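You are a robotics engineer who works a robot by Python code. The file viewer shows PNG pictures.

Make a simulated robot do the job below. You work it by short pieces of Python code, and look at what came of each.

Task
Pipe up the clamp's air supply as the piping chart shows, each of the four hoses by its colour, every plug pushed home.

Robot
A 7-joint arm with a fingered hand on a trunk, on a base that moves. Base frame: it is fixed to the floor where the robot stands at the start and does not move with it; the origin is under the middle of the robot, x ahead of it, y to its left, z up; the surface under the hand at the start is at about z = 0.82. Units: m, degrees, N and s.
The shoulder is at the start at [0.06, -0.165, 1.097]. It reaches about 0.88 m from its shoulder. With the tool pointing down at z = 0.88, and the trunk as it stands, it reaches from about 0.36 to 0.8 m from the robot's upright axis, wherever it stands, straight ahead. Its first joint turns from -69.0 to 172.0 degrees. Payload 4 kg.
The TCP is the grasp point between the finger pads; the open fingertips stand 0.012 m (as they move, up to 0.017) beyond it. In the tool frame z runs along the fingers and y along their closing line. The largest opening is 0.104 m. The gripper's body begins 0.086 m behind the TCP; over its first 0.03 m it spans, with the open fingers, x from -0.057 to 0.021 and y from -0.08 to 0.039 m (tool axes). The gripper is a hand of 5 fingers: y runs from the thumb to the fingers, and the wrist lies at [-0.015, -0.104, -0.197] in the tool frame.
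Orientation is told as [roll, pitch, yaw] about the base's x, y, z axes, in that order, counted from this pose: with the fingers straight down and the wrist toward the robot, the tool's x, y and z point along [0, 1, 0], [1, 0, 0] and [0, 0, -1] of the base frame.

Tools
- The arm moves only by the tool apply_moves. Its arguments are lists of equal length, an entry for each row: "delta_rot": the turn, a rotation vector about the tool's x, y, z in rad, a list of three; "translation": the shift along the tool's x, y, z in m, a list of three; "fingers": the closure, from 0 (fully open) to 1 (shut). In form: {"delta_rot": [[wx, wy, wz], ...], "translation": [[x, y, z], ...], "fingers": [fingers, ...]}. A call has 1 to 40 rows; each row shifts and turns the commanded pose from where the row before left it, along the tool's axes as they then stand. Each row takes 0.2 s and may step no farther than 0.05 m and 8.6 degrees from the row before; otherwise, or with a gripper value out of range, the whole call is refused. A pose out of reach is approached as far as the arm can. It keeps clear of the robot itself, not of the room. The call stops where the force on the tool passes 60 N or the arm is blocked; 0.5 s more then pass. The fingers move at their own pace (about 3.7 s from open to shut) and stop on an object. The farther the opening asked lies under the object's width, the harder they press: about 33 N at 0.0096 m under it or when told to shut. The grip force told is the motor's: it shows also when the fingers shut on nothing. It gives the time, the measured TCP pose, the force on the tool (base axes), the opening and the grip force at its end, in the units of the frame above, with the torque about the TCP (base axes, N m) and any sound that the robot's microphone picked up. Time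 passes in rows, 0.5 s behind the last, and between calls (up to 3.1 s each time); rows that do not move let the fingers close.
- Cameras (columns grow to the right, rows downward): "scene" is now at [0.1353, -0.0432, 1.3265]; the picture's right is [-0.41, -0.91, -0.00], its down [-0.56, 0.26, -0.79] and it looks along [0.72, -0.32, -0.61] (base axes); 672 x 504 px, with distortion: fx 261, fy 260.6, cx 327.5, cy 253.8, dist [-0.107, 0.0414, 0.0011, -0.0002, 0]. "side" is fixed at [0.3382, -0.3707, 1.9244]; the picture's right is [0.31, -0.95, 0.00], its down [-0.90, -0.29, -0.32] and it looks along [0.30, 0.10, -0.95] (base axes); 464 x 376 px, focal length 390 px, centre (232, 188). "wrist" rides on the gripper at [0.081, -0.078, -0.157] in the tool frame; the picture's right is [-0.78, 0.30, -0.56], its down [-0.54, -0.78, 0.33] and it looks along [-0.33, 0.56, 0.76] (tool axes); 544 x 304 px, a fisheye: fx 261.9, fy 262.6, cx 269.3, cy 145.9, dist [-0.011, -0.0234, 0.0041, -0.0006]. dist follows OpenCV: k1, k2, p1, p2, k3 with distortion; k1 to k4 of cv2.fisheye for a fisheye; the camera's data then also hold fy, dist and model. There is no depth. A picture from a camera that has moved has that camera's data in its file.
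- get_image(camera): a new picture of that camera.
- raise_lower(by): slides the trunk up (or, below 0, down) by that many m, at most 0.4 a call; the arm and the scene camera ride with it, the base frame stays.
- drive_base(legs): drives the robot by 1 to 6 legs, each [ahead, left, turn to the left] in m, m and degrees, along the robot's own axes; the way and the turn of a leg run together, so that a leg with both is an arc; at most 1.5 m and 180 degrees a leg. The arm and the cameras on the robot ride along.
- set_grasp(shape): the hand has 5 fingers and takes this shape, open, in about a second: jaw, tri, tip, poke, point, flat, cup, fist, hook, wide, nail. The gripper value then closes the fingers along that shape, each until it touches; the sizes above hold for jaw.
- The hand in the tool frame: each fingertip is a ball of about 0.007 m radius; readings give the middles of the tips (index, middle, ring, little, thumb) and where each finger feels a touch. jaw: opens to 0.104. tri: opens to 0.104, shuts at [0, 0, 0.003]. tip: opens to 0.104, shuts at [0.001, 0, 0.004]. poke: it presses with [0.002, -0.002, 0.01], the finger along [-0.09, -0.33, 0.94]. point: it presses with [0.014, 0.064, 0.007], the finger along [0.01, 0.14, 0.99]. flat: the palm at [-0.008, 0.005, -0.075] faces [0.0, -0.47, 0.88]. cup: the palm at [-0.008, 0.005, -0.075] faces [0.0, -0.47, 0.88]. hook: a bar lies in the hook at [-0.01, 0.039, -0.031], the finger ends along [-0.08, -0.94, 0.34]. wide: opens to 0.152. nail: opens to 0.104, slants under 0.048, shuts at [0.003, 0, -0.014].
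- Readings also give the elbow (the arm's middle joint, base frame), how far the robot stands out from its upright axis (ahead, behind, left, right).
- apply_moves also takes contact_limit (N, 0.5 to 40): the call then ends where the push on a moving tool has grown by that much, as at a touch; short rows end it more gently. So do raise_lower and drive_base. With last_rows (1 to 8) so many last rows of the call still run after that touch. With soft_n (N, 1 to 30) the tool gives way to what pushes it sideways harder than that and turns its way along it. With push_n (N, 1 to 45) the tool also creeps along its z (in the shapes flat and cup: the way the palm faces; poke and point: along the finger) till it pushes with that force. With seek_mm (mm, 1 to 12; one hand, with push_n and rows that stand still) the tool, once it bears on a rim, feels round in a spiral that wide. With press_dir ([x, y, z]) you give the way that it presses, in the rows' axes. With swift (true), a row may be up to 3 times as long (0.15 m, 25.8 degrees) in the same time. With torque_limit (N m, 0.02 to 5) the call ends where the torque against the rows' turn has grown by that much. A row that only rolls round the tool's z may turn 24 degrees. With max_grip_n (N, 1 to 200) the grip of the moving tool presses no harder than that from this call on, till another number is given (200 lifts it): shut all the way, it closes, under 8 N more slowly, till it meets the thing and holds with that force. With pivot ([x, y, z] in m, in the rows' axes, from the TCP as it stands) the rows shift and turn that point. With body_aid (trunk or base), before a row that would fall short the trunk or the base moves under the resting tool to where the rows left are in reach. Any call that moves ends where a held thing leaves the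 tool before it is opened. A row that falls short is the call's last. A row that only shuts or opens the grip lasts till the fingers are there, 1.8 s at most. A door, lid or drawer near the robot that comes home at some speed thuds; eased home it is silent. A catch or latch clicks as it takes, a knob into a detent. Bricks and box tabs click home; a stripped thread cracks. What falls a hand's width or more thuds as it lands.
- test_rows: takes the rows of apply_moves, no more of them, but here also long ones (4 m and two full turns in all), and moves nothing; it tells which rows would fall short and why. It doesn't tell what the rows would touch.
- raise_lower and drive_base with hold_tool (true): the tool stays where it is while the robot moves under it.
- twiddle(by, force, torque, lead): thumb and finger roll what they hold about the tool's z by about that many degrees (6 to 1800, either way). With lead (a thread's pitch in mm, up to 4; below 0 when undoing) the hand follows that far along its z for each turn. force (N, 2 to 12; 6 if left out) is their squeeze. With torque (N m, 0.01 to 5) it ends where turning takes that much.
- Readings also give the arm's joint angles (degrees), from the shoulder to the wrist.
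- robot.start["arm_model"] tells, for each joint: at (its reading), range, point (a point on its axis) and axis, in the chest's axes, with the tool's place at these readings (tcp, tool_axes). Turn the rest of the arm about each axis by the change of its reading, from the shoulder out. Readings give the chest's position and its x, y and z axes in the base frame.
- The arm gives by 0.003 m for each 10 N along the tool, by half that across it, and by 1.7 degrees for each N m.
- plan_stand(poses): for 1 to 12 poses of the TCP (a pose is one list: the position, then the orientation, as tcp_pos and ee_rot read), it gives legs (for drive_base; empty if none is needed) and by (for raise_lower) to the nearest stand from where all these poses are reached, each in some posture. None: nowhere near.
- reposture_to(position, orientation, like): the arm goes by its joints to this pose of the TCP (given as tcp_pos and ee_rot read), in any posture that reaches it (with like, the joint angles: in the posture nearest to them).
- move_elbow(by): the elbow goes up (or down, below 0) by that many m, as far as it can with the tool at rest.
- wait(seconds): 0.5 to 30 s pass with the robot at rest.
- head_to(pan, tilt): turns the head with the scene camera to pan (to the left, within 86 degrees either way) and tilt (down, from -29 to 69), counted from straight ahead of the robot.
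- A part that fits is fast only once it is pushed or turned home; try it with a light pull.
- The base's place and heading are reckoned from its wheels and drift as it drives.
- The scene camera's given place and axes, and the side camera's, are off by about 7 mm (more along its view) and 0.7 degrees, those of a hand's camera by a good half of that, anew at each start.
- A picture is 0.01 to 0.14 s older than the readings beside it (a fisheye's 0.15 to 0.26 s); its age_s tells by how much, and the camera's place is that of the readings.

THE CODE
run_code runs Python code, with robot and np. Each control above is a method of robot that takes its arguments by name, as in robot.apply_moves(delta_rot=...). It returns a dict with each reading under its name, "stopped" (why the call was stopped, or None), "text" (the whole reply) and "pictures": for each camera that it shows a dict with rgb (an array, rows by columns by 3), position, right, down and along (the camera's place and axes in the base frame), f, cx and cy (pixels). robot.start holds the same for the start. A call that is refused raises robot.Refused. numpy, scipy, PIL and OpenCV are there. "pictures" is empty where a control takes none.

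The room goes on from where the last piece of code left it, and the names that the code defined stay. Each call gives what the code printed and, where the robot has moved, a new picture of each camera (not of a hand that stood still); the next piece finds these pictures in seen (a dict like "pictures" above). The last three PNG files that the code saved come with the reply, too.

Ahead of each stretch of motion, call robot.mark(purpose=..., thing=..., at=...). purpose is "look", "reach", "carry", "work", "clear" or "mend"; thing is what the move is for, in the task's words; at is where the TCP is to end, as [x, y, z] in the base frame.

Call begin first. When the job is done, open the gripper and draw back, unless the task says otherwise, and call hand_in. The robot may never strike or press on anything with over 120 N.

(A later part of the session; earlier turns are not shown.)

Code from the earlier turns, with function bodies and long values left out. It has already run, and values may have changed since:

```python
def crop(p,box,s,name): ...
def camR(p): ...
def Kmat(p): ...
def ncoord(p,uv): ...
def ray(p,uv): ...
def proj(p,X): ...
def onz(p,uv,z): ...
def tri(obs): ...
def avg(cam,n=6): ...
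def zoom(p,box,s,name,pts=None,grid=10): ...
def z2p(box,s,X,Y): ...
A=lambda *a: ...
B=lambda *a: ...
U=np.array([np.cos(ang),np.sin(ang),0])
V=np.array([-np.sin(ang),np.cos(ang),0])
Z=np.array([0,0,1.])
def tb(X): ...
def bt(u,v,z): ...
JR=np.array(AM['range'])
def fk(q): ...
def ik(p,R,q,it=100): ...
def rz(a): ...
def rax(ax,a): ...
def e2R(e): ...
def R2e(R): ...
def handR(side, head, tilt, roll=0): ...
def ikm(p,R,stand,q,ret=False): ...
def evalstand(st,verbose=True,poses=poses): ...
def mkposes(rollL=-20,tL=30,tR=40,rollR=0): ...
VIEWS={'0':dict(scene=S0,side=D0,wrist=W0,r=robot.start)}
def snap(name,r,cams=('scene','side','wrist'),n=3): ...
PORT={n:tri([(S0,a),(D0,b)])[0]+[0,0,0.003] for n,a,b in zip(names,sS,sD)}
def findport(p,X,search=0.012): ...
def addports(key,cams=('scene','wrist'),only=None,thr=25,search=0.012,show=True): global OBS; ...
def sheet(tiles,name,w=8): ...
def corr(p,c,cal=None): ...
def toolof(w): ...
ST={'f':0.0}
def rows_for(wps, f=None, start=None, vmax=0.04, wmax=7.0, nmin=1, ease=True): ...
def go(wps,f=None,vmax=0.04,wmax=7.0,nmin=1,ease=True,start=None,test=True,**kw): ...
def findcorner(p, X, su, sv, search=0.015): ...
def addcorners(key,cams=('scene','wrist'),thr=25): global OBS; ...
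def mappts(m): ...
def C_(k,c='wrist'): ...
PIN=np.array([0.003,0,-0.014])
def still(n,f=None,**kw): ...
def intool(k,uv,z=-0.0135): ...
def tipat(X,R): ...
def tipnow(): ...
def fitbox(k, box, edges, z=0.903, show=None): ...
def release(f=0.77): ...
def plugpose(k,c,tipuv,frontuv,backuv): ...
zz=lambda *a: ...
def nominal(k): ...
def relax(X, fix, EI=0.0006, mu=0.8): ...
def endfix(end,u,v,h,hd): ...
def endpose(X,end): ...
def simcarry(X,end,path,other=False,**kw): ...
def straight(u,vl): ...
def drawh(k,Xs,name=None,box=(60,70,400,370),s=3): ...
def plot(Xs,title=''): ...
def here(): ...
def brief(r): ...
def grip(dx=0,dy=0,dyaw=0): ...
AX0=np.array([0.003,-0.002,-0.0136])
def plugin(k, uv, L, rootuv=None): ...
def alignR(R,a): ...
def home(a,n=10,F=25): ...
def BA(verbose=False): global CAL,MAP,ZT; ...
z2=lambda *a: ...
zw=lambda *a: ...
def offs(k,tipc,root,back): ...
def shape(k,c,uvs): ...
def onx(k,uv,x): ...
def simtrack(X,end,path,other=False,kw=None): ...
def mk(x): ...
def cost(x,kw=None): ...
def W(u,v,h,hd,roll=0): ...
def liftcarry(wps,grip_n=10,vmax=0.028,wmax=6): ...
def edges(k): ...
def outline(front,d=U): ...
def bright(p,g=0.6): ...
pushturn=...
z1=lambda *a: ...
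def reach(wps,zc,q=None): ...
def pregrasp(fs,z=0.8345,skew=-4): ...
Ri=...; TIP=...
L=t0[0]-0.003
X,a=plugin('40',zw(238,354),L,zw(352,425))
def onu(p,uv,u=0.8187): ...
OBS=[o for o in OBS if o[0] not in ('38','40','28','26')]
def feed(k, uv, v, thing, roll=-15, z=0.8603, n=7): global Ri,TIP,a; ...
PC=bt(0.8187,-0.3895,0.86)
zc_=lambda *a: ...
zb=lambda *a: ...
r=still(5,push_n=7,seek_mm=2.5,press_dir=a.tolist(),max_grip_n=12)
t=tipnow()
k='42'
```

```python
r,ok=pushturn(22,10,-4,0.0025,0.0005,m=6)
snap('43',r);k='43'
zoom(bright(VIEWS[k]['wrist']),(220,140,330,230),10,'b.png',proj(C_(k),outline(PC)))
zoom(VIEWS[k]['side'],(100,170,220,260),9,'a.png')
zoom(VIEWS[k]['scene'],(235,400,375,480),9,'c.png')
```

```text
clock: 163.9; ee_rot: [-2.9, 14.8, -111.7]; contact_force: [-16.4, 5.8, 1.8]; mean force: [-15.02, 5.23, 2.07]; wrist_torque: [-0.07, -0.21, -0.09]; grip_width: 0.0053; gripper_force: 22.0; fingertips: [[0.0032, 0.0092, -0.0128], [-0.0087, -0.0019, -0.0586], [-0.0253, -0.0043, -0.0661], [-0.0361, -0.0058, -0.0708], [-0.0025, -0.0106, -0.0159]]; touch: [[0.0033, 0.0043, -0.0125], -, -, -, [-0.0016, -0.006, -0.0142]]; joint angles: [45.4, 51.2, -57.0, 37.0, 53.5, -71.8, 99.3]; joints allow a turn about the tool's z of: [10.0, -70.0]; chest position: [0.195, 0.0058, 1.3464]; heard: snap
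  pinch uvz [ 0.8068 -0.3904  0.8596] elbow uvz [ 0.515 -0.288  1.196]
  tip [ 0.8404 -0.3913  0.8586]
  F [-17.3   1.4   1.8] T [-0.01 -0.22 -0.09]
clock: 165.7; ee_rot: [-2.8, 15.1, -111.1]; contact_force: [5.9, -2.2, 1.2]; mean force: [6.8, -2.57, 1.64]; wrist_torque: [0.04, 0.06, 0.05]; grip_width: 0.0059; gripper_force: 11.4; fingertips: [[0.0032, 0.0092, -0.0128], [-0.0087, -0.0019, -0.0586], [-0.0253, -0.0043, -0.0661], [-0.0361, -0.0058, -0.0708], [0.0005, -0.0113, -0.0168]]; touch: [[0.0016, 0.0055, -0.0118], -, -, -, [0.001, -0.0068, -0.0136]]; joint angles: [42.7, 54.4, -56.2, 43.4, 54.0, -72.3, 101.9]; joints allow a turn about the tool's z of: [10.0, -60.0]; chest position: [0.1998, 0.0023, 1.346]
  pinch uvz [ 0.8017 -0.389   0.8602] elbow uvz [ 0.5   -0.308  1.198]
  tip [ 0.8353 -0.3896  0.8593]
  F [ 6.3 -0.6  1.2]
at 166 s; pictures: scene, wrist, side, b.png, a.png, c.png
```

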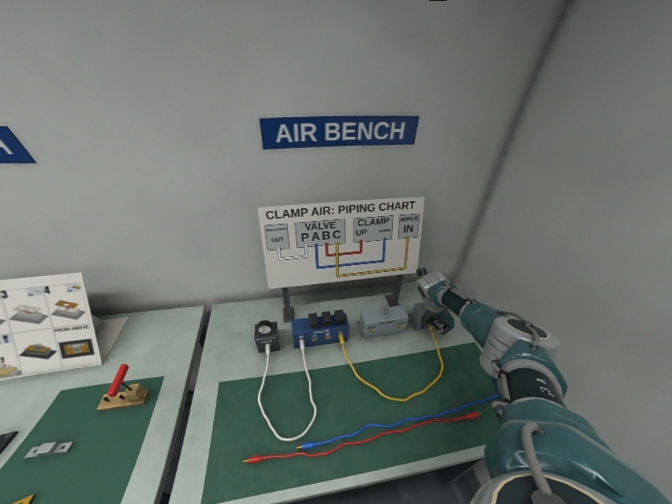

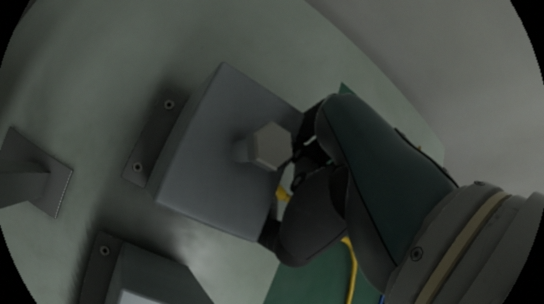

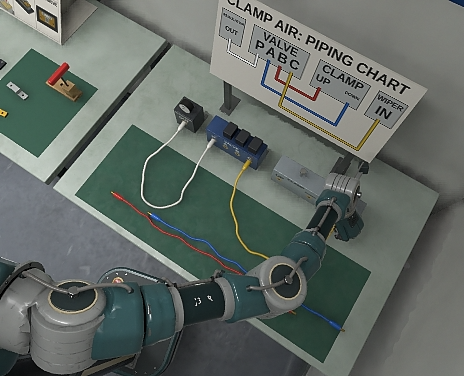

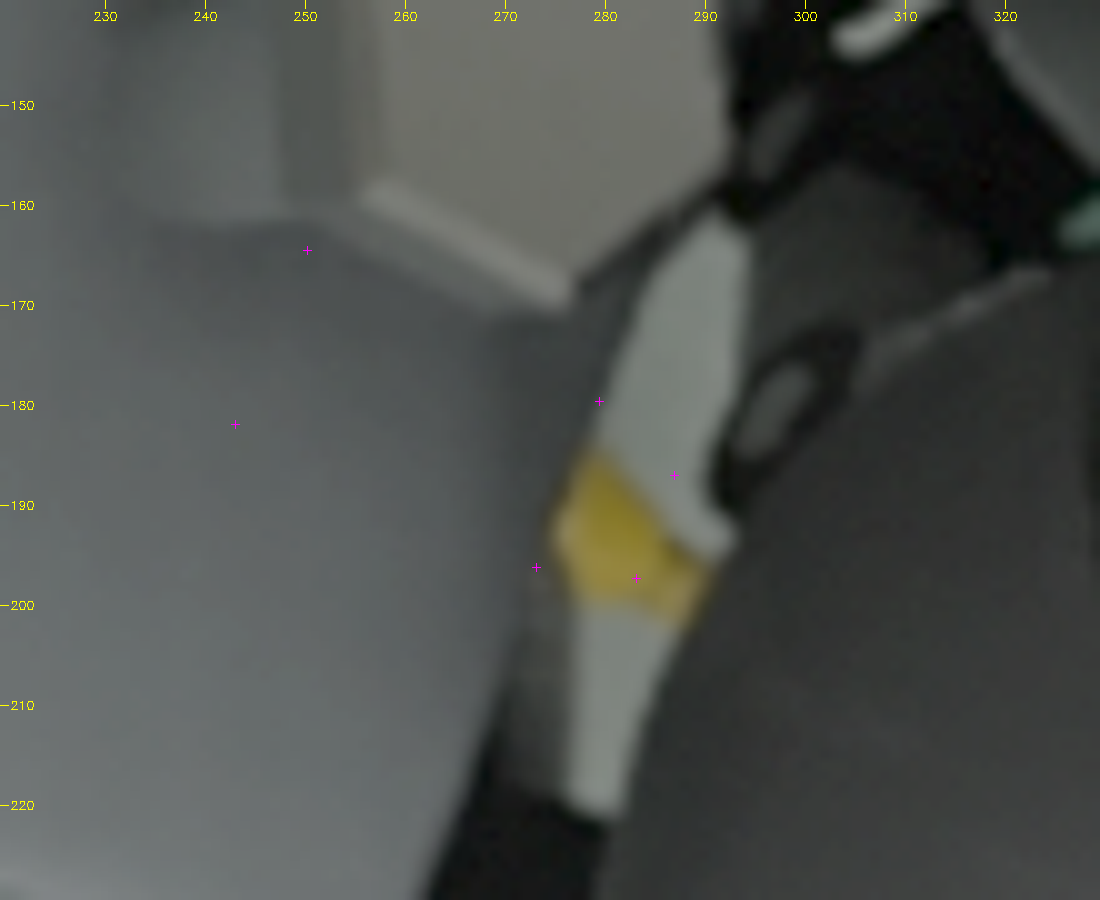

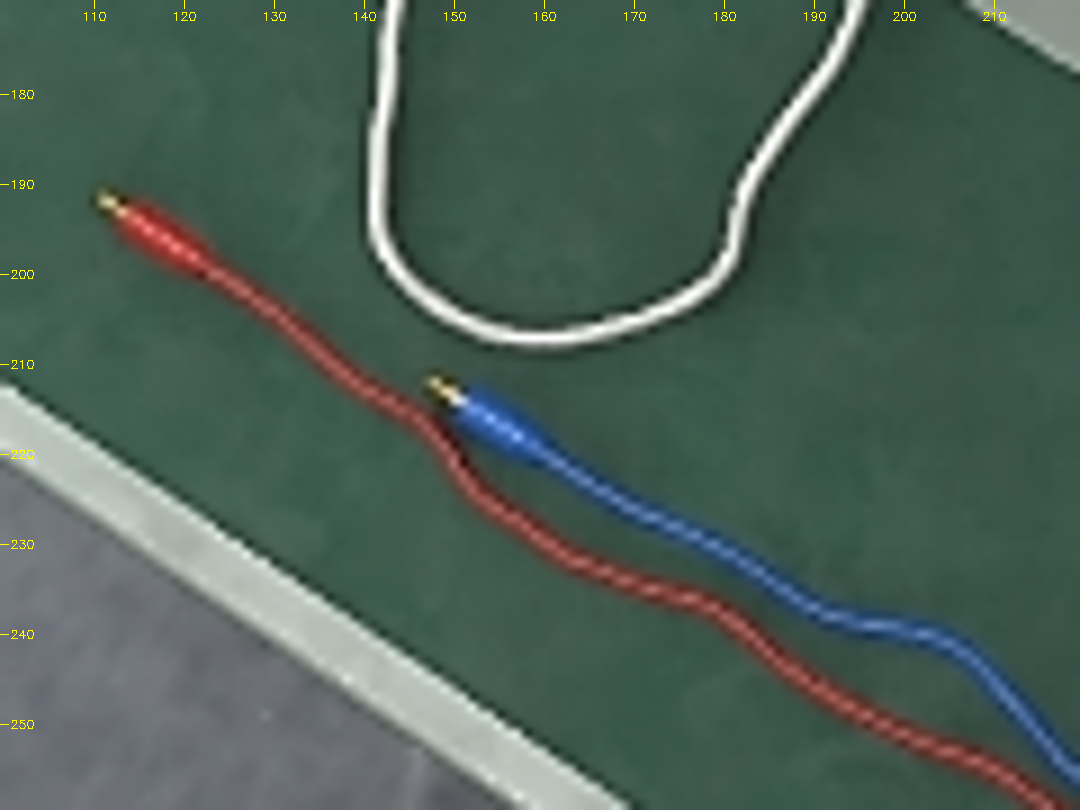

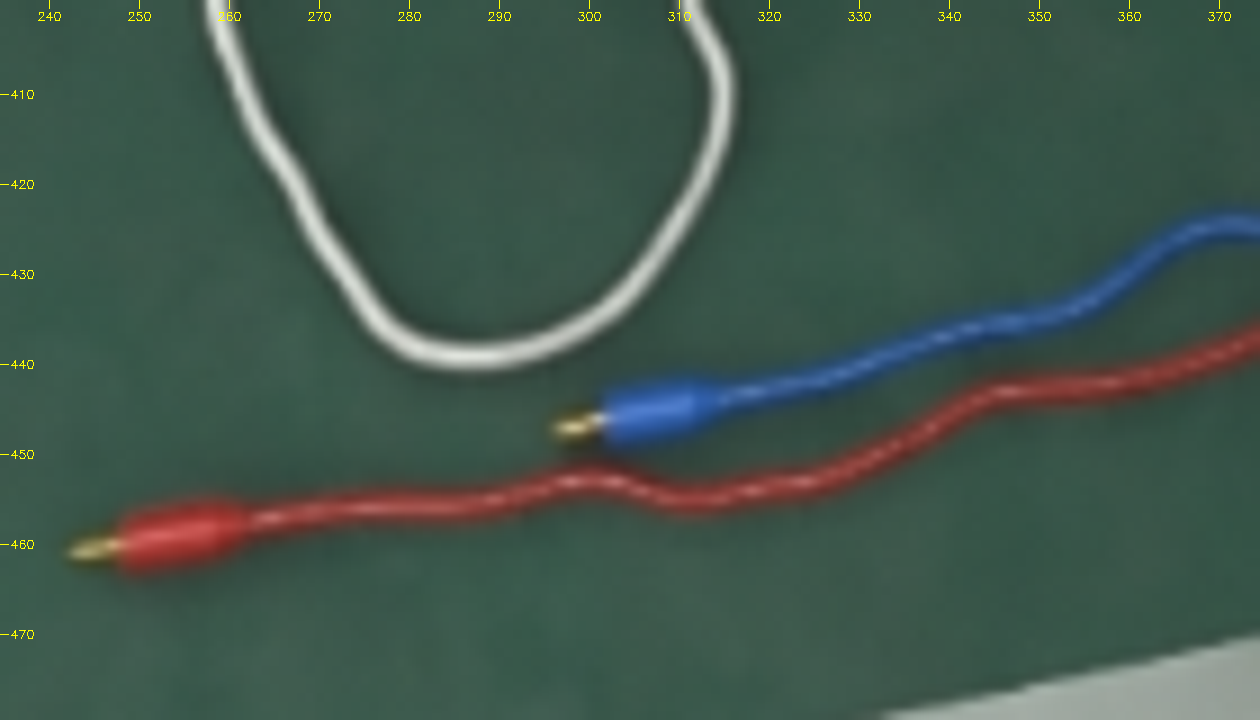

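```python
z1=lambda *a:z2p((100,170),9,*a);z2=lambda *a:z2p((235,400),9,*a)
f1=plugpose('43','side',z1(427,378),z1(461,399),z1(546,453));f2=plugpose('43','scene',z2(552,431),z2(606,418),z2(722,400))
print([tb(onz(C_('43','scene'),z2(*uv),ZT+0.003))[:2] for uv in [(600,481),(675,497),(720,497),(560,338),(610,311),(650,272)]])
B1=shape('43','side',[z1(461,399),z1(700,535),z1(940,638),(236,266),(270,286),(300,302),(340,328)])
end=[(.765,.004,.036,0),(.803,.004,.036,0)]
PS=[[(.545,.055,.05,92),(.66,.03,.10,50),(.75,.005,.09,5)],
    [(.545,.055,.05,92),(.64,0.0,.10,50),(.75,-0.01,.09,0)],
    [(.545,.055,.05,92),(.68,.06,.14,50),(.76,.04,.14,5)],
    [(.545,.055,.05,92),(.68,.07,.18,50),(.76,.07,.18,5)]]
R_=[simtrack(B1,'L',p_+end) for p_ in PS]
for x,_ in R_:print(endpose(x[-1],'R'),x[2][:,2].round(3))
sheet([plot([x[-1] for x,m in R_]),plot([x[-3] for x,m in R_])],'a.png',1)
for zc in [1.346,1.39]:reach([W(.55,-.46,0,-98),W(.55,-.46,0,-90),W(.555,-.43,0,-80),W(.53,-.41,0,-85),W(.53,-.38,0,-70)],zc,np.array([31.9,58.2,-55.1,35.4,64.2,-87.1,145.0]))
```

```text
front [0.5362 0.0767 0.8265] head 91.1 stem 0.0133 body 0.0334
front [0.536  0.0741 0.8265] head 90.2 stem 0.0149 body 0.032
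[array([0.5227, 0.0772]), array([0.5158, 0.0576]), array([0.5138, 0.0456]), array([0.5591, 0.0851]), array([0.5638, 0.0705]), array([0.5722, 0.0582])]
len 0.611171977553792
[  0.554   -0.4657  -0.0002 -96.1398] [ 0.09   0.09   0.08   0.066  0.051  0.037  0.024  0.014  0.006  0.002 -0.    -0.    -0.    -0.    -0.    -0.    -0.    -0.    -0.    -0.   ]
[  0.5545  -0.4682  -0.0002 -97.3428] [ 0.09   0.09   0.08   0.066  0.051  0.036  0.024  0.013  0.006  0.002 -0.    -0.    -0.    -0.    -0.    -0.    -0.    -0.    -0.    -0.   ]
[  0.556   -0.4306  -0.0002 -98.8231] [ 0.14   0.14   0.128  0.11   0.091  0.071  0.052  0.036  0.023  0.012  0.005  0.001 -0.    -0.    -0.    -0.    -0.    -0.    -0.    -0.   ]
[  0.5676  -0.3981  -0.0002 -86.2901] [ 0.18   0.18   0.166  0.146  0.124  0.101  0.079  0.059  0.041  0.026  0.014  0.006  0.002 -0.    -0.    -0.    -0.    -0.    -0.    -0.   ]
1.346 [ 0.55 -0.46  0.83] [ 34.  69. -83.  46. 107. -81. 172.] 0.0 0 [ 0.45 -0.36  1.23]
1.346 [ 0.55 -0.46  0.83] [ 38.  70. -90.  51. 104. -78. 169.] 0.0 3 [ 0.45 -0.36  1.24]
1.346 [ 0.56 -0.43  0.83] [ 36.  72. -86.  62.  94. -78. 172.] 0.0024 0 [ 0.44 -0.37  1.25]
1.346 [ 0.53 -0.41  0.83] [ 37.  75. -90.  69.  98. -74. 172.] 0.0399 0 [ 0.43 -0.38  1.26]
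1.346 [ 0.53 -0.38  0.83] [ 16.  74. -62.  80.  79. -81. 172.] 0.042 0 [ 0.41 -0.38  1.24]
1.39 [ 0.55 -0.46  0.83] [ 24.  58. -62.  30.  92. -84. 166.] 0.0 6 [ 0.45 -0.33  1.22]
1.39 [ 0.55 -0.46  0.83] [ 28.  61. -76.  37.  98. -79. 164.] 0.0 8 [ 0.45 -0.34  1.23]
1.39 [ 0.56 -0.43  0.83] [ 29.  64. -79.  51.  92. -77. 169.] 0.0 3 [ 0.45 -0.35  1.25]
1.39 [ 0.53 -0.41  0.83] [ 34.  68. -90.  59. 100. -72. 172.] 0.0217 0 [ 0.45 -0.36  1.27]
1.39 [ 0.53 -0.38  0.83] [  8.  65. -51.  71.  72. -82. 172.] 0.0226 0 [ 0.4  -0.37  1.24]
at 166 s; pictures: a.png
```

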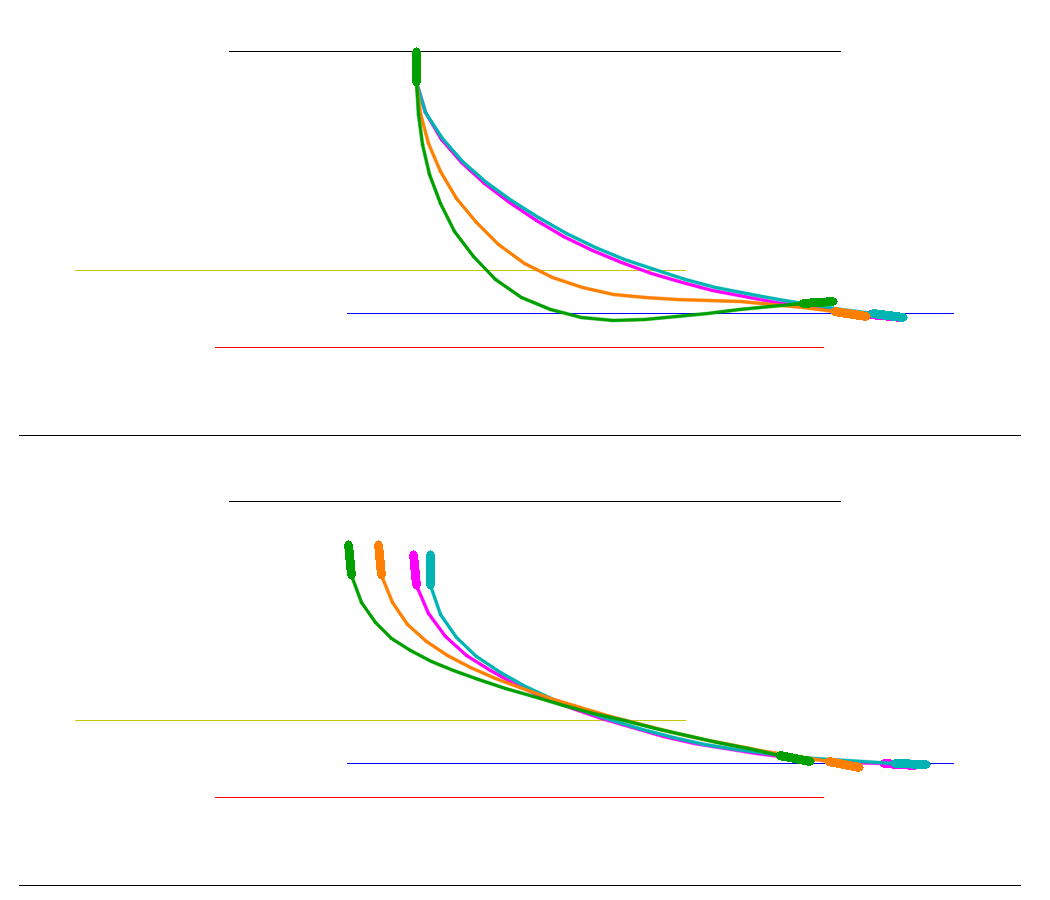

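```python
def swivel(pn,R,st):
    u,v,h,zc=st;C=rz(h);c=bt(u,v,zc);pl_=C.T@(pn-R@PIN-c);Rl=C.T@R
    global JR
    JR0=JR.copy();JR=np.array([[-400,400.]]*7);JR[3]=[1,179]
    q0_,e=ik(pl_,Rl,[15,35,20,50,0,-105,140],200);out=[]
    if e<1e-3:
      for sgn in (1,-1):
        q=q0_.copy();prev=None;seq=[]
        for i in range(22):
            x,Rx,pts,axs=fk(q);J=np.r_[np.cross(axs,x-pts).T,axs.T];n=np.linalg.svd(J)[2][-1]
            n=n*np.sign(n[2])*sgn if prev is None else n*np.sign(n@prev);prev=n
            seq.append((q.copy(),np.minimum(q-JR0[:,0],JR0[:,1]-q).min()));q,e=ik(pl_,Rl,q+n*10)
        out=seq[::-1]+out if sgn<0 else seq[1:]
    JR=JR0;return out
for st in [(0.191,0.059,0,1.346),(0.191,0.059,0,1.38),(0.191,0.059,0,1.405)]:
  for w in [(.555,-.465,0,-97),(.556,-.43,0,-97),(.568,-.40,0,-86),(.53,-.41,0,-80),(.55,-.45,0,-65)]:
    o=swivel(*W(*w),st);print(st[3],w,' '.join(f'{q[2]:.0f}:{m:.0f}' for q,m in o[::3]))
```

```text
1.346 (0.555, -0.465, 0, -97) -115:5 -91:3 -67:2 -44:1 -21:3 -1:7 18:7 34:4 50:5 67:9 83:16 100:24 118:29 135:12 151:-4
1.346 (0.556, -0.43, 0, -97) -109:-3 -85:-5 -62:-6 -38:-6 -16:-4 3:1 20:2 35:-0 50:1 65:5 81:12 98:22 114:32 131:16 146:1
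1.346 (0.568, -0.4, 0, -86) -112:-5 -89:-7 -65:-7 -42:-6 -20:-3 -1:3 15:1 30:-2 44:-0 59:4 75:13 91:23 108:35 125:22 140:7
1.346 (0.53, -0.41, 0, -80) -105:-6 -82:-6 -59:-6 -36:-5 -14:-2 4:5 18:2 31:-1 44:-0 58:5 73:14 89:25 106:31 122:25 136:11
1.346 (0.55, -0.45, 0, -65) -118:7 -94:7 -71:7 -47:9 -25:12 -5:17 12:10 27:7 40:8 55:13 71:21 87:32 104:34 119:28 134:13
1.38 (0.555, -0.465, 0, -97) -121:11 -98:9 -74:7 -51:7 -29:8 -7:11 13:15 32:13 50:14 68:17 86:22 105:28 123:24 142:5 160:-13
1.38 (0.556, -0.43, 0, -97) -116:2 -92:-1 -69:-2 -45:-2 -23:-0 -3:4 16:9 33:7 50:8 67:12 84:18 102:26 120:27 137:10 154:-7
1.38 (0.568, -0.4, 0, -86) -119:-1 -95:-3 -72:-4 -48:-3 -26:-1 -6:5 12:7 28:5 44:6 60:11 78:18 95:28 113:34 130:17 146:1
1.38 (0.53, -0.41, 0, -80) -114:-3 -90:-4 -67:-4 -44:-3 -21:0 -2:6 15:8 30:5 44:6 59:11 76:19 93:29 110:34 126:21 141:6
1.38 (0.55, -0.45, 0, -65) -125:10 -102:9 -78:9 -54:10 -31:14 -10:19 8:15 24:13 40:14 56:19 73:27 90:35 107:36 124:23 138:9
1.405 (0.555, -0.465, 0, -97) 26:5 26:5 26:5 26:5 26:5 26:5 27:5 27:5 27:5 26:5 26:5 26:5 26:5 26:5 26:5
1.405 (0.556, -0.43, 0, -97) -120:7 -97:4 -74:2 -51:2 -28:3 -7:7 13:12 32:14 50:14 68:18 86:23 105:29 124:23 142:5 160:-13
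1.405 (0.568, -0.4, 0, -86) -122:3 -99:0 -76:-1 -53:-0 -30:2 -9:7 10:12 27:10 44:12 62:16 80:23 98:31 116:31 134:13 150:-3
1.405 (0.53, -0.41, 0, -80) -119:0 -95:-1 -72:-2 -49:-1 -26:2 -6:8 12:12 28:10 44:11 60:15 77:23 95:33 113:34 129:18 145:2
1.405 (0.55, -0.45, 0, -65) -129:13 -106:11 -83:11 -59:12 -36:15 -14:21 5:20 23:18 40:19 57:23 75:31 92:37 110:37 127:20 142:5
at 166 s; pictures: none, as the robot has not moved
```

```python
g,Rg=pregrasp([f1,f2],z=0.840);g=g+0.0015*Rg[:,1]
release()
robot.mark(purpose='reach',thing='blue hose, left plug',at=[g[0],g[1],0.813])
r=go([W(.75,-.36,.09,0,-12),(g+0.045*Z-0.03*V+0.015*U,handR(1,80,0,0)),(g,Rg)],f=0.8)
snap('44',r)
zoom(bright(VIEWS['44']['wrist']),(200,120,340,260),8,'a.png',nominal('44'))
zoom(VIEWS['44']['side'],(230,130,380,270),7,'b.png')
```

```text
clock: 168.6; ee_rot: [-2.9, 15.0, -111.2]; contact_force: [1.3, 0.6, -0.4]; wrist_torque: [0.02, -0.01, 0.0]; grip_width: 0.0249; gripper_force: 0.0; fingertips: [[0.0027, 0.0194, -0.0145], [-0.0087, -0.0042, -0.0465], [-0.025, -0.0058, -0.0561], [-0.0358, -0.0077, -0.0623], [0.0015, -0.0198, -0.015]]; joint angles: [40.5, 59.4, -55.3, 51.8, 55.1, -75.0, 104.6]; joints allow a turn about the tool's z of: [20.0, -70.0]; chest position: [0.1987, 0.003, 1.347]
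  pinch uvz [ 0.7874 -0.3938  0.8801] elbow uvz [ 0.485 -0.328  1.211]
15 rows
clock: 172.0; ee_rot: [0.0, -0.2, -18.2]; contact_force: [-0.8, 0.2, 0.2]; wrist_torque: [0.0, 0.0, -0.01]; grip_width: 0.0204; gripper_force: 0.1; fingertips: [[0.0027, 0.018, -0.0131], [-0.0087, -0.0042, -0.0465], [-0.0248, -0.0068, -0.0553], [-0.0358, -0.0077, -0.0623], [0.0028, -0.0179, -0.0148]]; joint angles: [25.1, 42.0, -86.1, 117.8, -8.6, -86.3, 103.7]; joints allow a turn about the tool's z of: [50.0, -100.0]; chest position: [0.1972, 0.0055, 1.3466]
  pinch uvz [0.5393 0.0581 0.8435] elbow uvz [ 0.449 -0.262  1.104]
  err mm [0.3 1.8 3.5] deg [-0.24 -0.38  0.03]
at 172 s; pictures: scene, wrist, side, a.png, b.png
```

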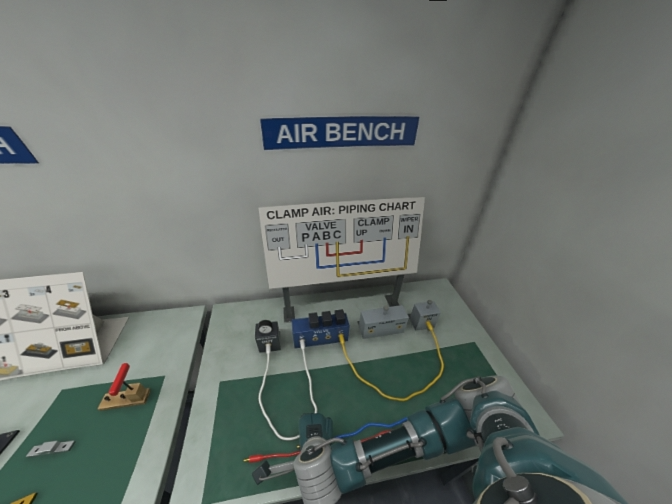

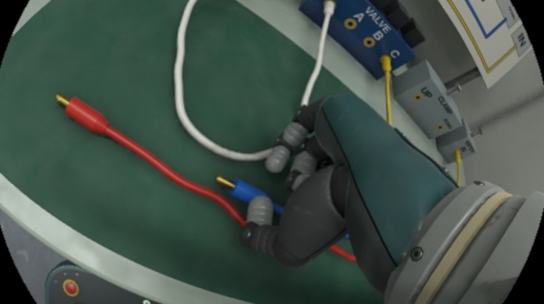

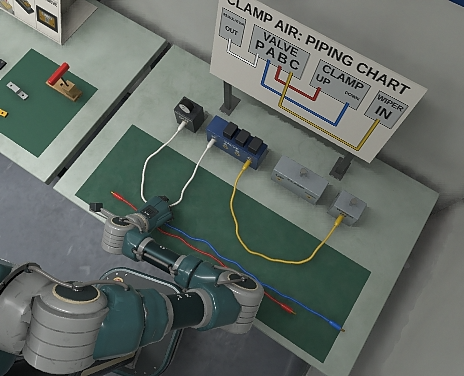

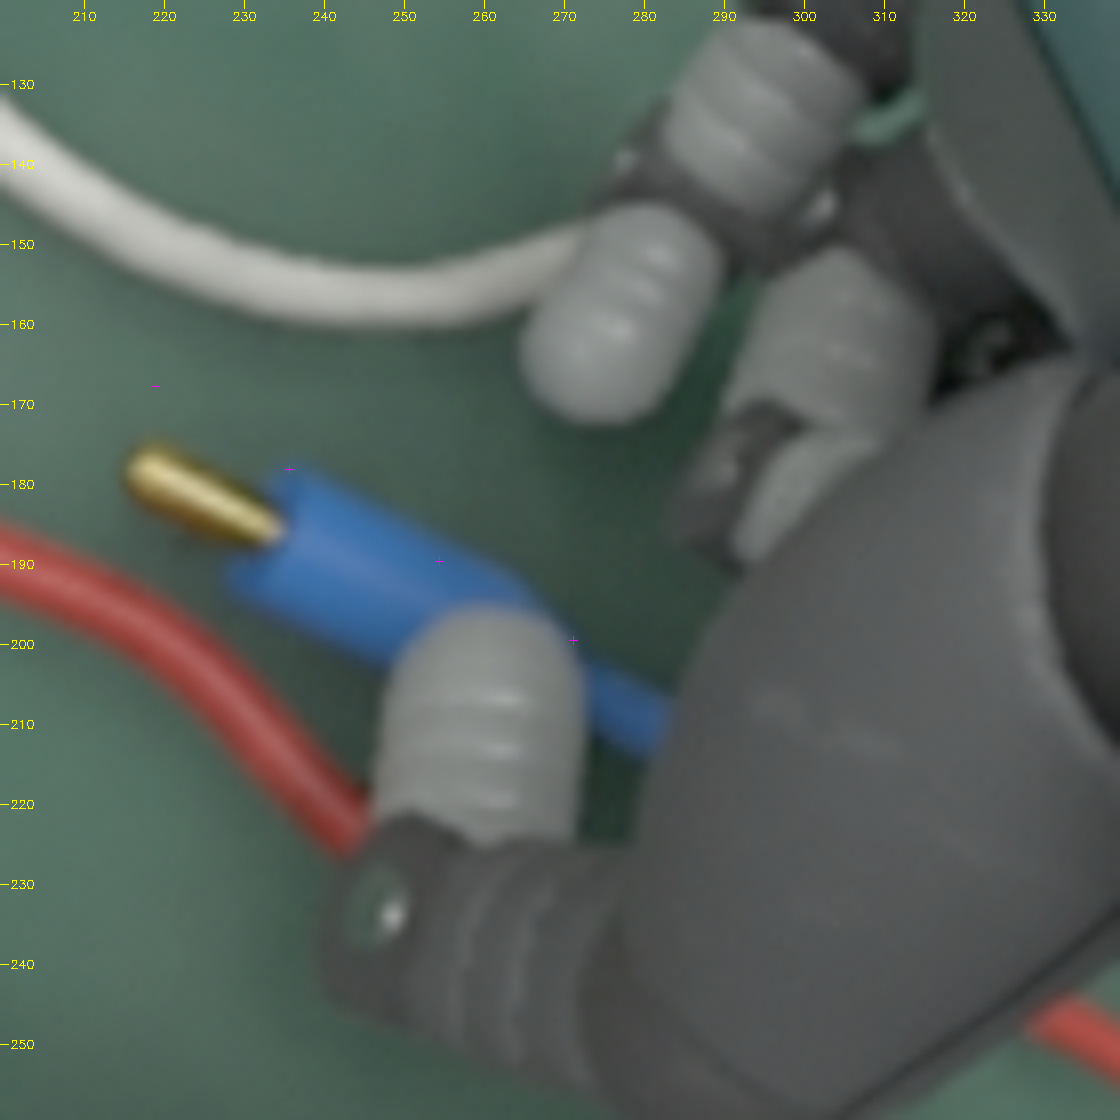

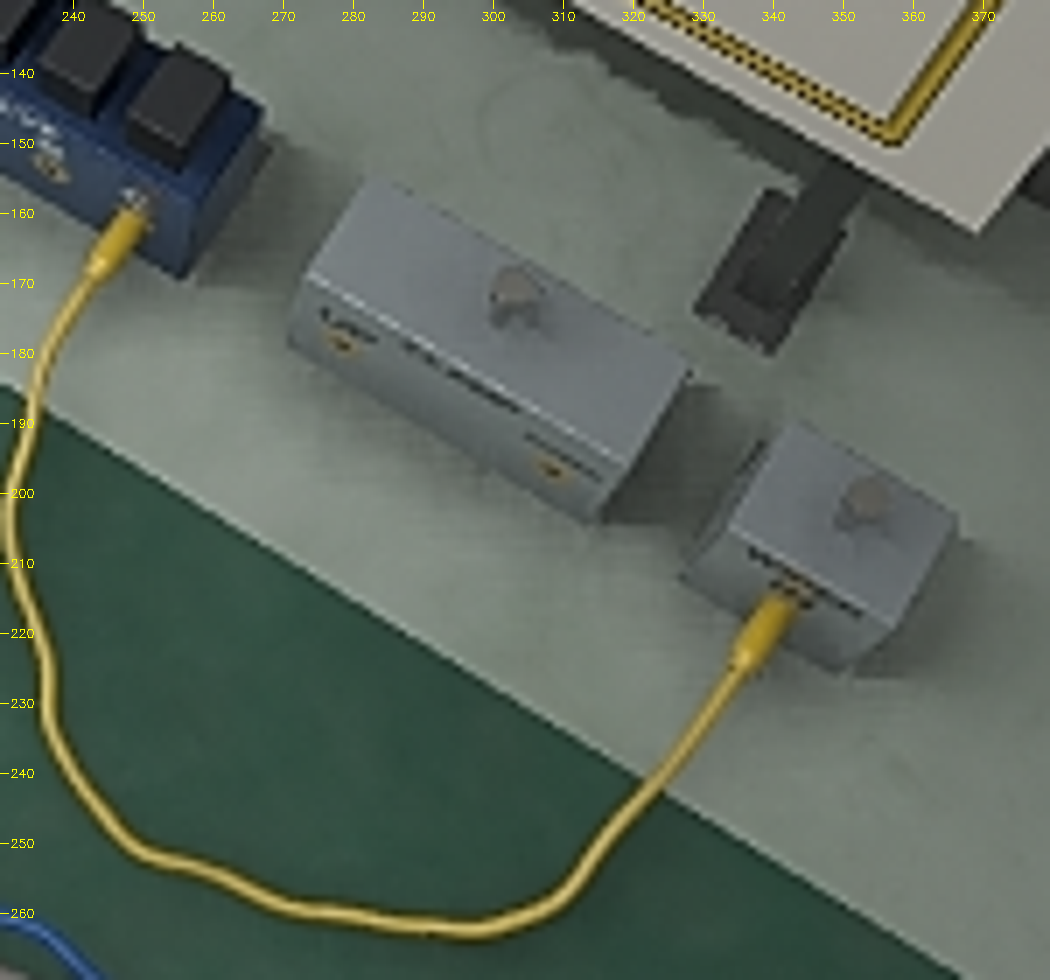

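```python
o=offs('44',(153,473),(265,527),(590,683))
p,R=here();h=(p+R@PIN)[2]
tr=[[o[0]-0.001,o[1]+0.0015,0.005],[0,0,h-0.005-0.8305],[0,-0.005,0.0027]]
r=robot.apply_moves(delta_rot=[[0,0,0]]*3,translation=tr,fingers=[0.8]*3);brief(r)
r=still(3,push_n=3)
snap('45a',r,cams=('wrist',));zoom(bright(VIEWS['45a']['wrist']),(200,120,340,260),8,'b.png',nominal('45a'))
if (here()[0]+R@PIN)[2]<0.8283:
    r=still(3,f=1.0,push_n=3,max_grip_n=5)
    snap('45',r,cams=('wrist',))
    zoom(bright(VIEWS['45']['wrist']),(200,120,340,260),8,'a.png')
```

```text
[[ 0.0314 -0.0082  0.0029]
 [ 0.02   -0.0071  0.0029]
 [-0.0161 -0.004   0.003 ]]
(np.float64(-0.0011425984246452754), np.float64(-0.0046663765516564495), np.float64(5.041148228402328))
clock: 173.1; ee_rot: [0.1, -0.2, -18.3]; contact_force: [1.3, -1.0, 5.0]; wrist_torque: [0.03, 0.08, -0.01]; grip_width: 0.021; gripper_force: 0.1; fingertips: [[0.0027, 0.018, -0.0131], [-0.0087, -0.0042, -0.0465], [-0.0248, -0.0068, -0.0553], [-0.0358, -0.0077, -0.0623], [0.0023, -0.0162, -0.0166]]; joint angles: [24.6, 41.8, -87.7, 116.2, -9.9, -85.2, 105.7]; joints allow a turn about the tool's z of: [90.0, -110.0]; chest position: [0.1971, 0.0054, 1.3465]
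  pinch uvz [0.5325 0.0549 0.8296] elbow uvz [ 0.453 -0.26   1.106]
clock: 173.9; ee_rot: [0.2, 0.0, -18.3]; contact_force: [1.8, -1.8, 4.9]; mean force: [2.22, -0.99, 5.41]; wrist_torque: [0.04, 0.07, 0.02]; grip_width: 0.0229; gripper_force: 0.0; fingertips: [[0.0027, 0.018, -0.0131], [-0.0087, -0.0042, -0.0465], [-0.0248, -0.0068, -0.0553], [-0.0358, -0.0077, -0.0623], [0.0029, -0.0174, -0.0156]]; joint angles: [24.7, 41.9, -87.6, 116.5, -9.7, -85.3, 105.6]; joints allow a turn about the tool's z of: [90.0, -110.0]; chest position: [0.1972, 0.0052, 1.3464]
  pinch uvz [0.5325 0.0553 0.8308] elbow uvz [ 0.45  -0.261  1.105]
at 174 s; pictures: scene, wrist, side, b.png
```

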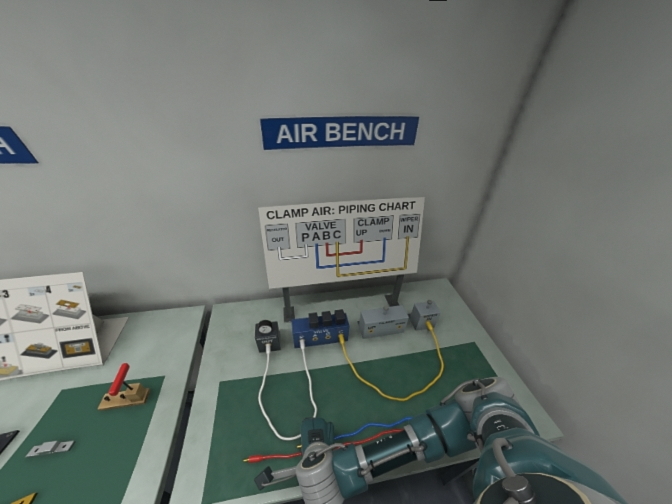

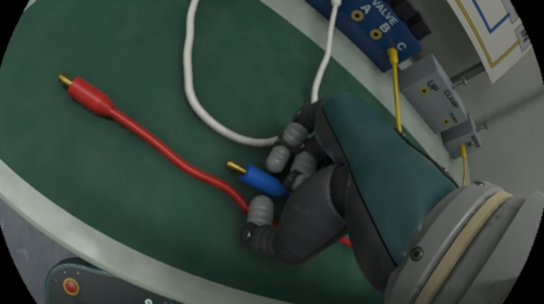

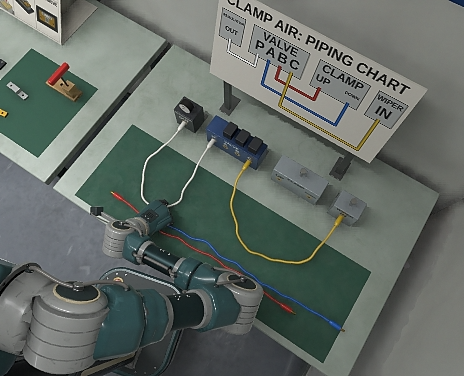

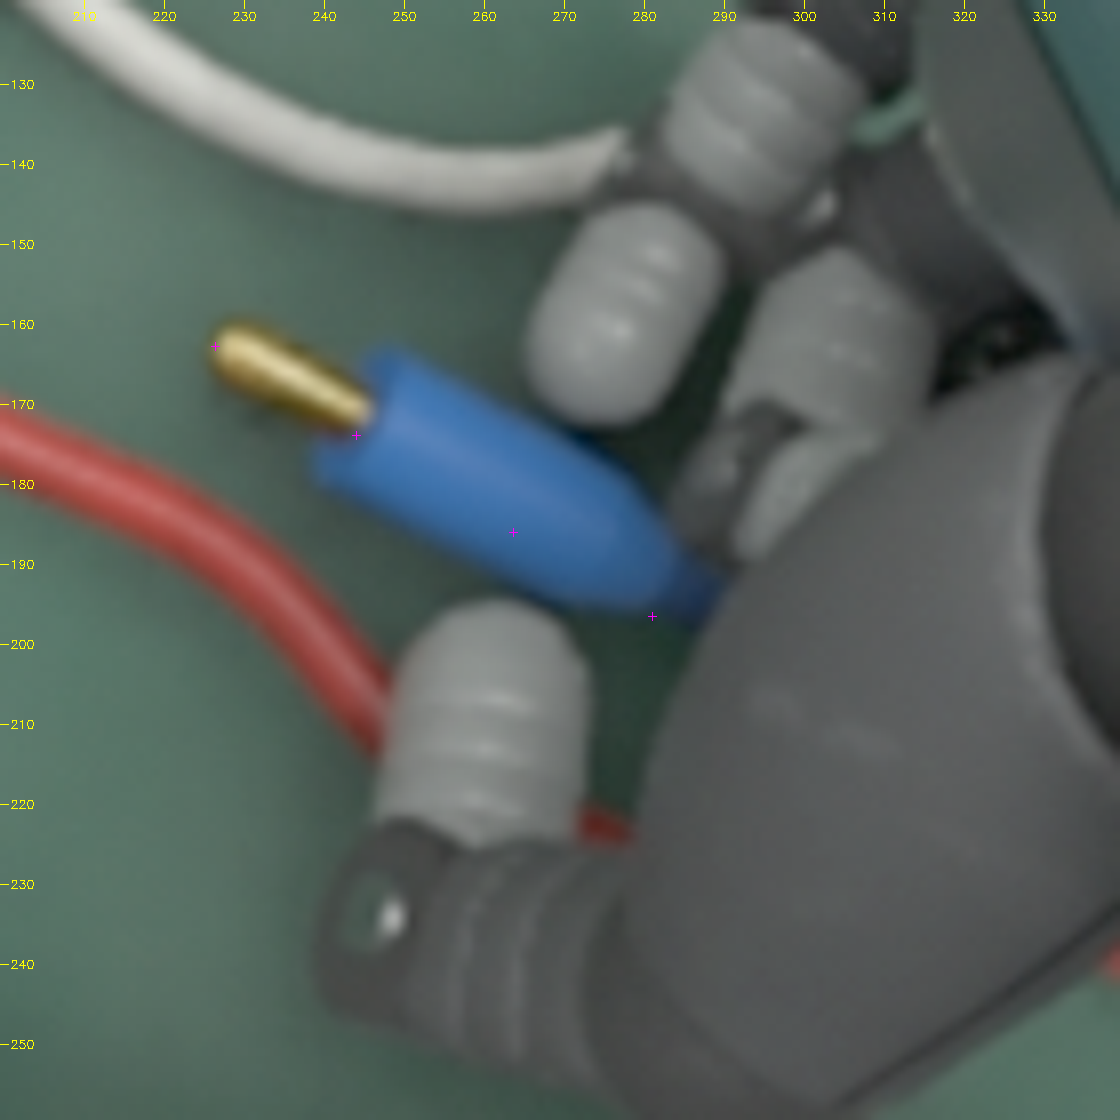

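```python
p,R=toolof(VIEWS['45a']['wrist'])
print([R.T@(onz(C_('45a'),zw(*uv),ZT+0.003)-p) for uv in [(375,712),(603,835),(600,165),(470,182)]])
r=robot.apply_moves(delta_rot=[[0,0,0]]*3,translation=[[0,0.002,-0.0035],[0,0.008,0],[0,0.002,0.003]],fingers=[0.845]*3,max_grip_n=10);ST['f']=0.845;brief(r)
r=still(4,push_n=3)
snap('45a',r,cams=('wrist',));zoom(bright(VIEWS['45a']['wrist']),(200,120,340,260),8,'b.png',nominal('45a'))
if (here()[0]+R@PIN)[2]<0.8283:
    r=still(3,f=1.0,push_n=3,max_grip_n=5)
    snap('45',r,cams=('wrist',))
    zoom(bright(VIEWS['45']['wrist']),(200,120,340,260),8,'a.png')
```

```text
[array([ 0.0079, -0.0207, -0.0064]), array([-0.017 , -0.0207, -0.0065]), array([ 0.0062,  0.0402, -0.0063]), array([ 0.0181,  0.0296, -0.0063])]
clock: 175.4; ee_rot: [0.2, -0.1, -18.3]; contact_force: [-0.5, 0.0, 0.3]; wrist_torque: [0.01, -0.01, 0.01]; grip_width: 0.0164; gripper_force: 0.1; fingertips: [[0.0032, 0.0154, -0.0143], [-0.0094, -0.004, -0.0478], [-0.0248, -0.0068, -0.0553], [-0.0358, -0.0077, -0.0623], [0.0022, -0.016, -0.0151]]; joint angles: [25.3, 42.2, -86.7, 115.5, -8.6, -83.9, 104.8]; joints allow a turn about the tool's z of: [90.0, -110.0]; chest position: [0.1971, 0.0054, 1.3464]
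  pinch uvz [0.544  0.0549 0.8303] elbow uvz [ 0.452 -0.264  1.108]
clock: 176.4; ee_rot: [0.3, -0.3, -18.3]; contact_force: [0.4, 0.5, 4.3]; mean force: [-0.21, 0.39, 2.3]; wrist_torque: [-0.02, -0.05, -0.01]; grip_width: 0.0164; gripper_force: 0.1; fingertips: [[0.0032, 0.0154, -0.0143], [-0.0094, -0.004, -0.0478], [-0.0248, -0.0068, -0.0553], [-0.0358, -0.0077, -0.0623], [0.0022, -0.016, -0.0151]]; joint angles: [25.2, 42.0, -86.7, 115.0, -8.9, -83.5, 104.9]; joints allow a turn about the tool's z of: [90.0, -110.0]; chest position: [0.1967, 0.0046, 1.3466]
  pinch uvz [0.5441 0.054  0.8288] elbow uvz [ 0.45  -0.262  1.105]
at 177 s; pictures: scene, wrist, side, b.png
```

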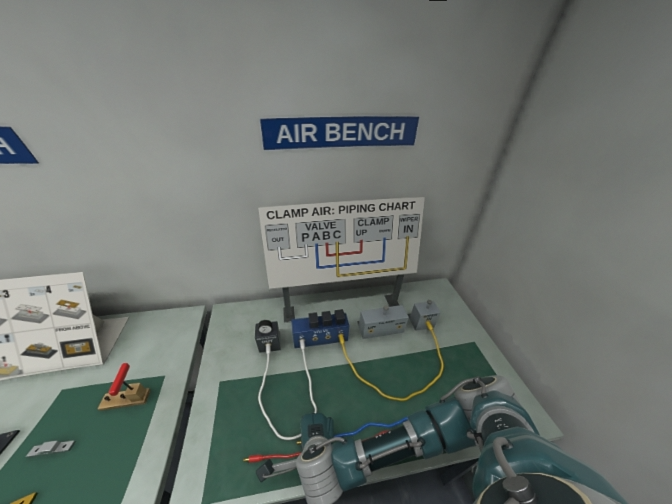

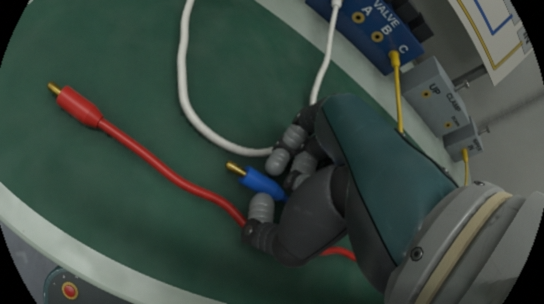

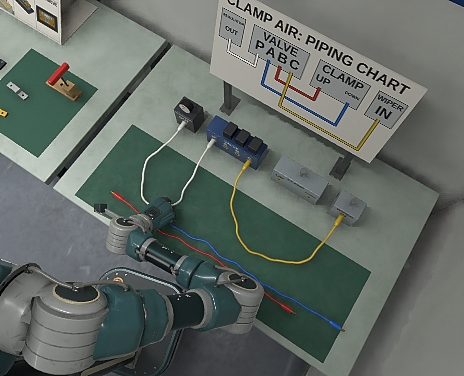

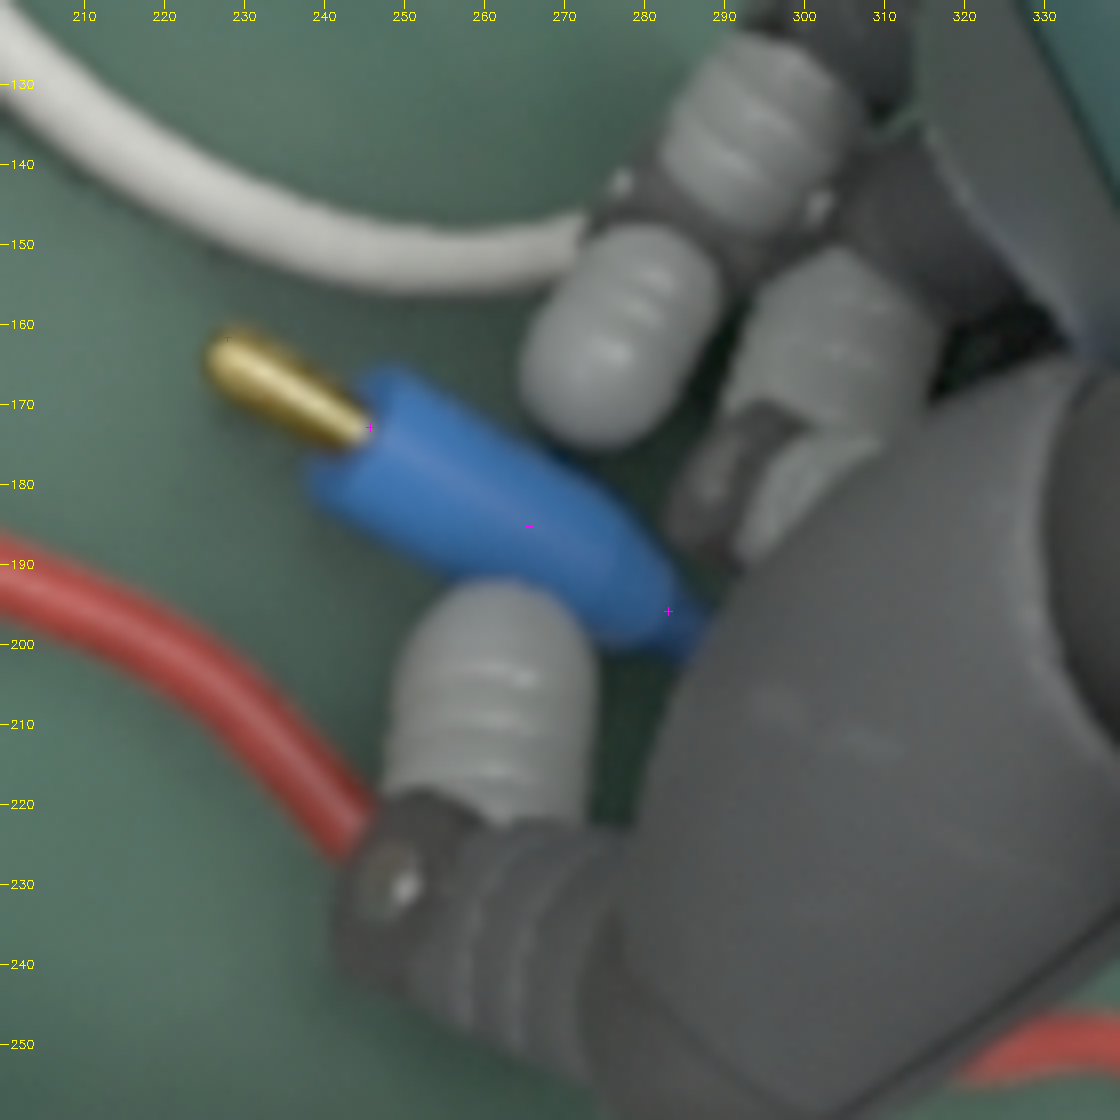

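```python
r=ST['r'];print(r['text'])
snap('46',r)
zoom(bright(VIEWS['46']['wrist']),(200,120,340,260),8,'a.png',nominal('46'))
from PIL import Image
Image.fromarray(np.asarray(bright(VIEWS['46']['wrist'])['rgb'] if isinstance(bright(VIEWS['46']['wrist']),dict) else bright(VIEWS['46']['wrist'])).astype('uint8')).resize((1632,912),Image.LANCZOS).save('b.png')
Image.fromarray(np.asarray(VIEWS['46']['scene']['rgb']).astype('uint8')).resize((1344,1008),Image.LANCZOS).save('c.png')
```

```text
clock: 176.4
tcp_pos: [0.5392, -0.0898, 0.8153]
ee_rot: [0.3, -0.3, -18.3]
contact_force: [0.4, 0.5, 4.3]
mean force: [-0.21, 0.39, 2.3]
wrist_torque: [-0.02, -0.05, -0.01]
grip_width: 0.0164
gripper_force: 0.1
shape: nail
fingertips: [[0.0032, 0.0154, -0.0143], [-0.0094, -0.004, -0.0478], [-0.0248, -0.0068, -0.0553], [-0.0358, -0.0077, -0.0623], [0.0022, -0.016, -0.0151]]
joint angles: [25.2, 42.0, -86.7, 115.0, -8.9, -83.5, 104.9]
elbow: [0.3685, -0.3681, 1.1053]
joints allow a turn about the tool's z of: [90.0, -110.0]
trunk travel left (down, up): [-0.841, 0.069]
robot x, y, heading: [0.1974, 0.0093, -0.2]
stands out: [0.402, 0.24, 0.24, 0.445]
chest position: [0.1967, 0.0046, 1.3466]
chest axes: [[1.0, -0.0004, -0.0007], [0.0004, 1.0, 0.0024], [0.0007, -0.0024, 1.0]]
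head pan, tilt: [-24.4, 37.7]
at 177 s; pictures: a.png, b.png, c.png
```

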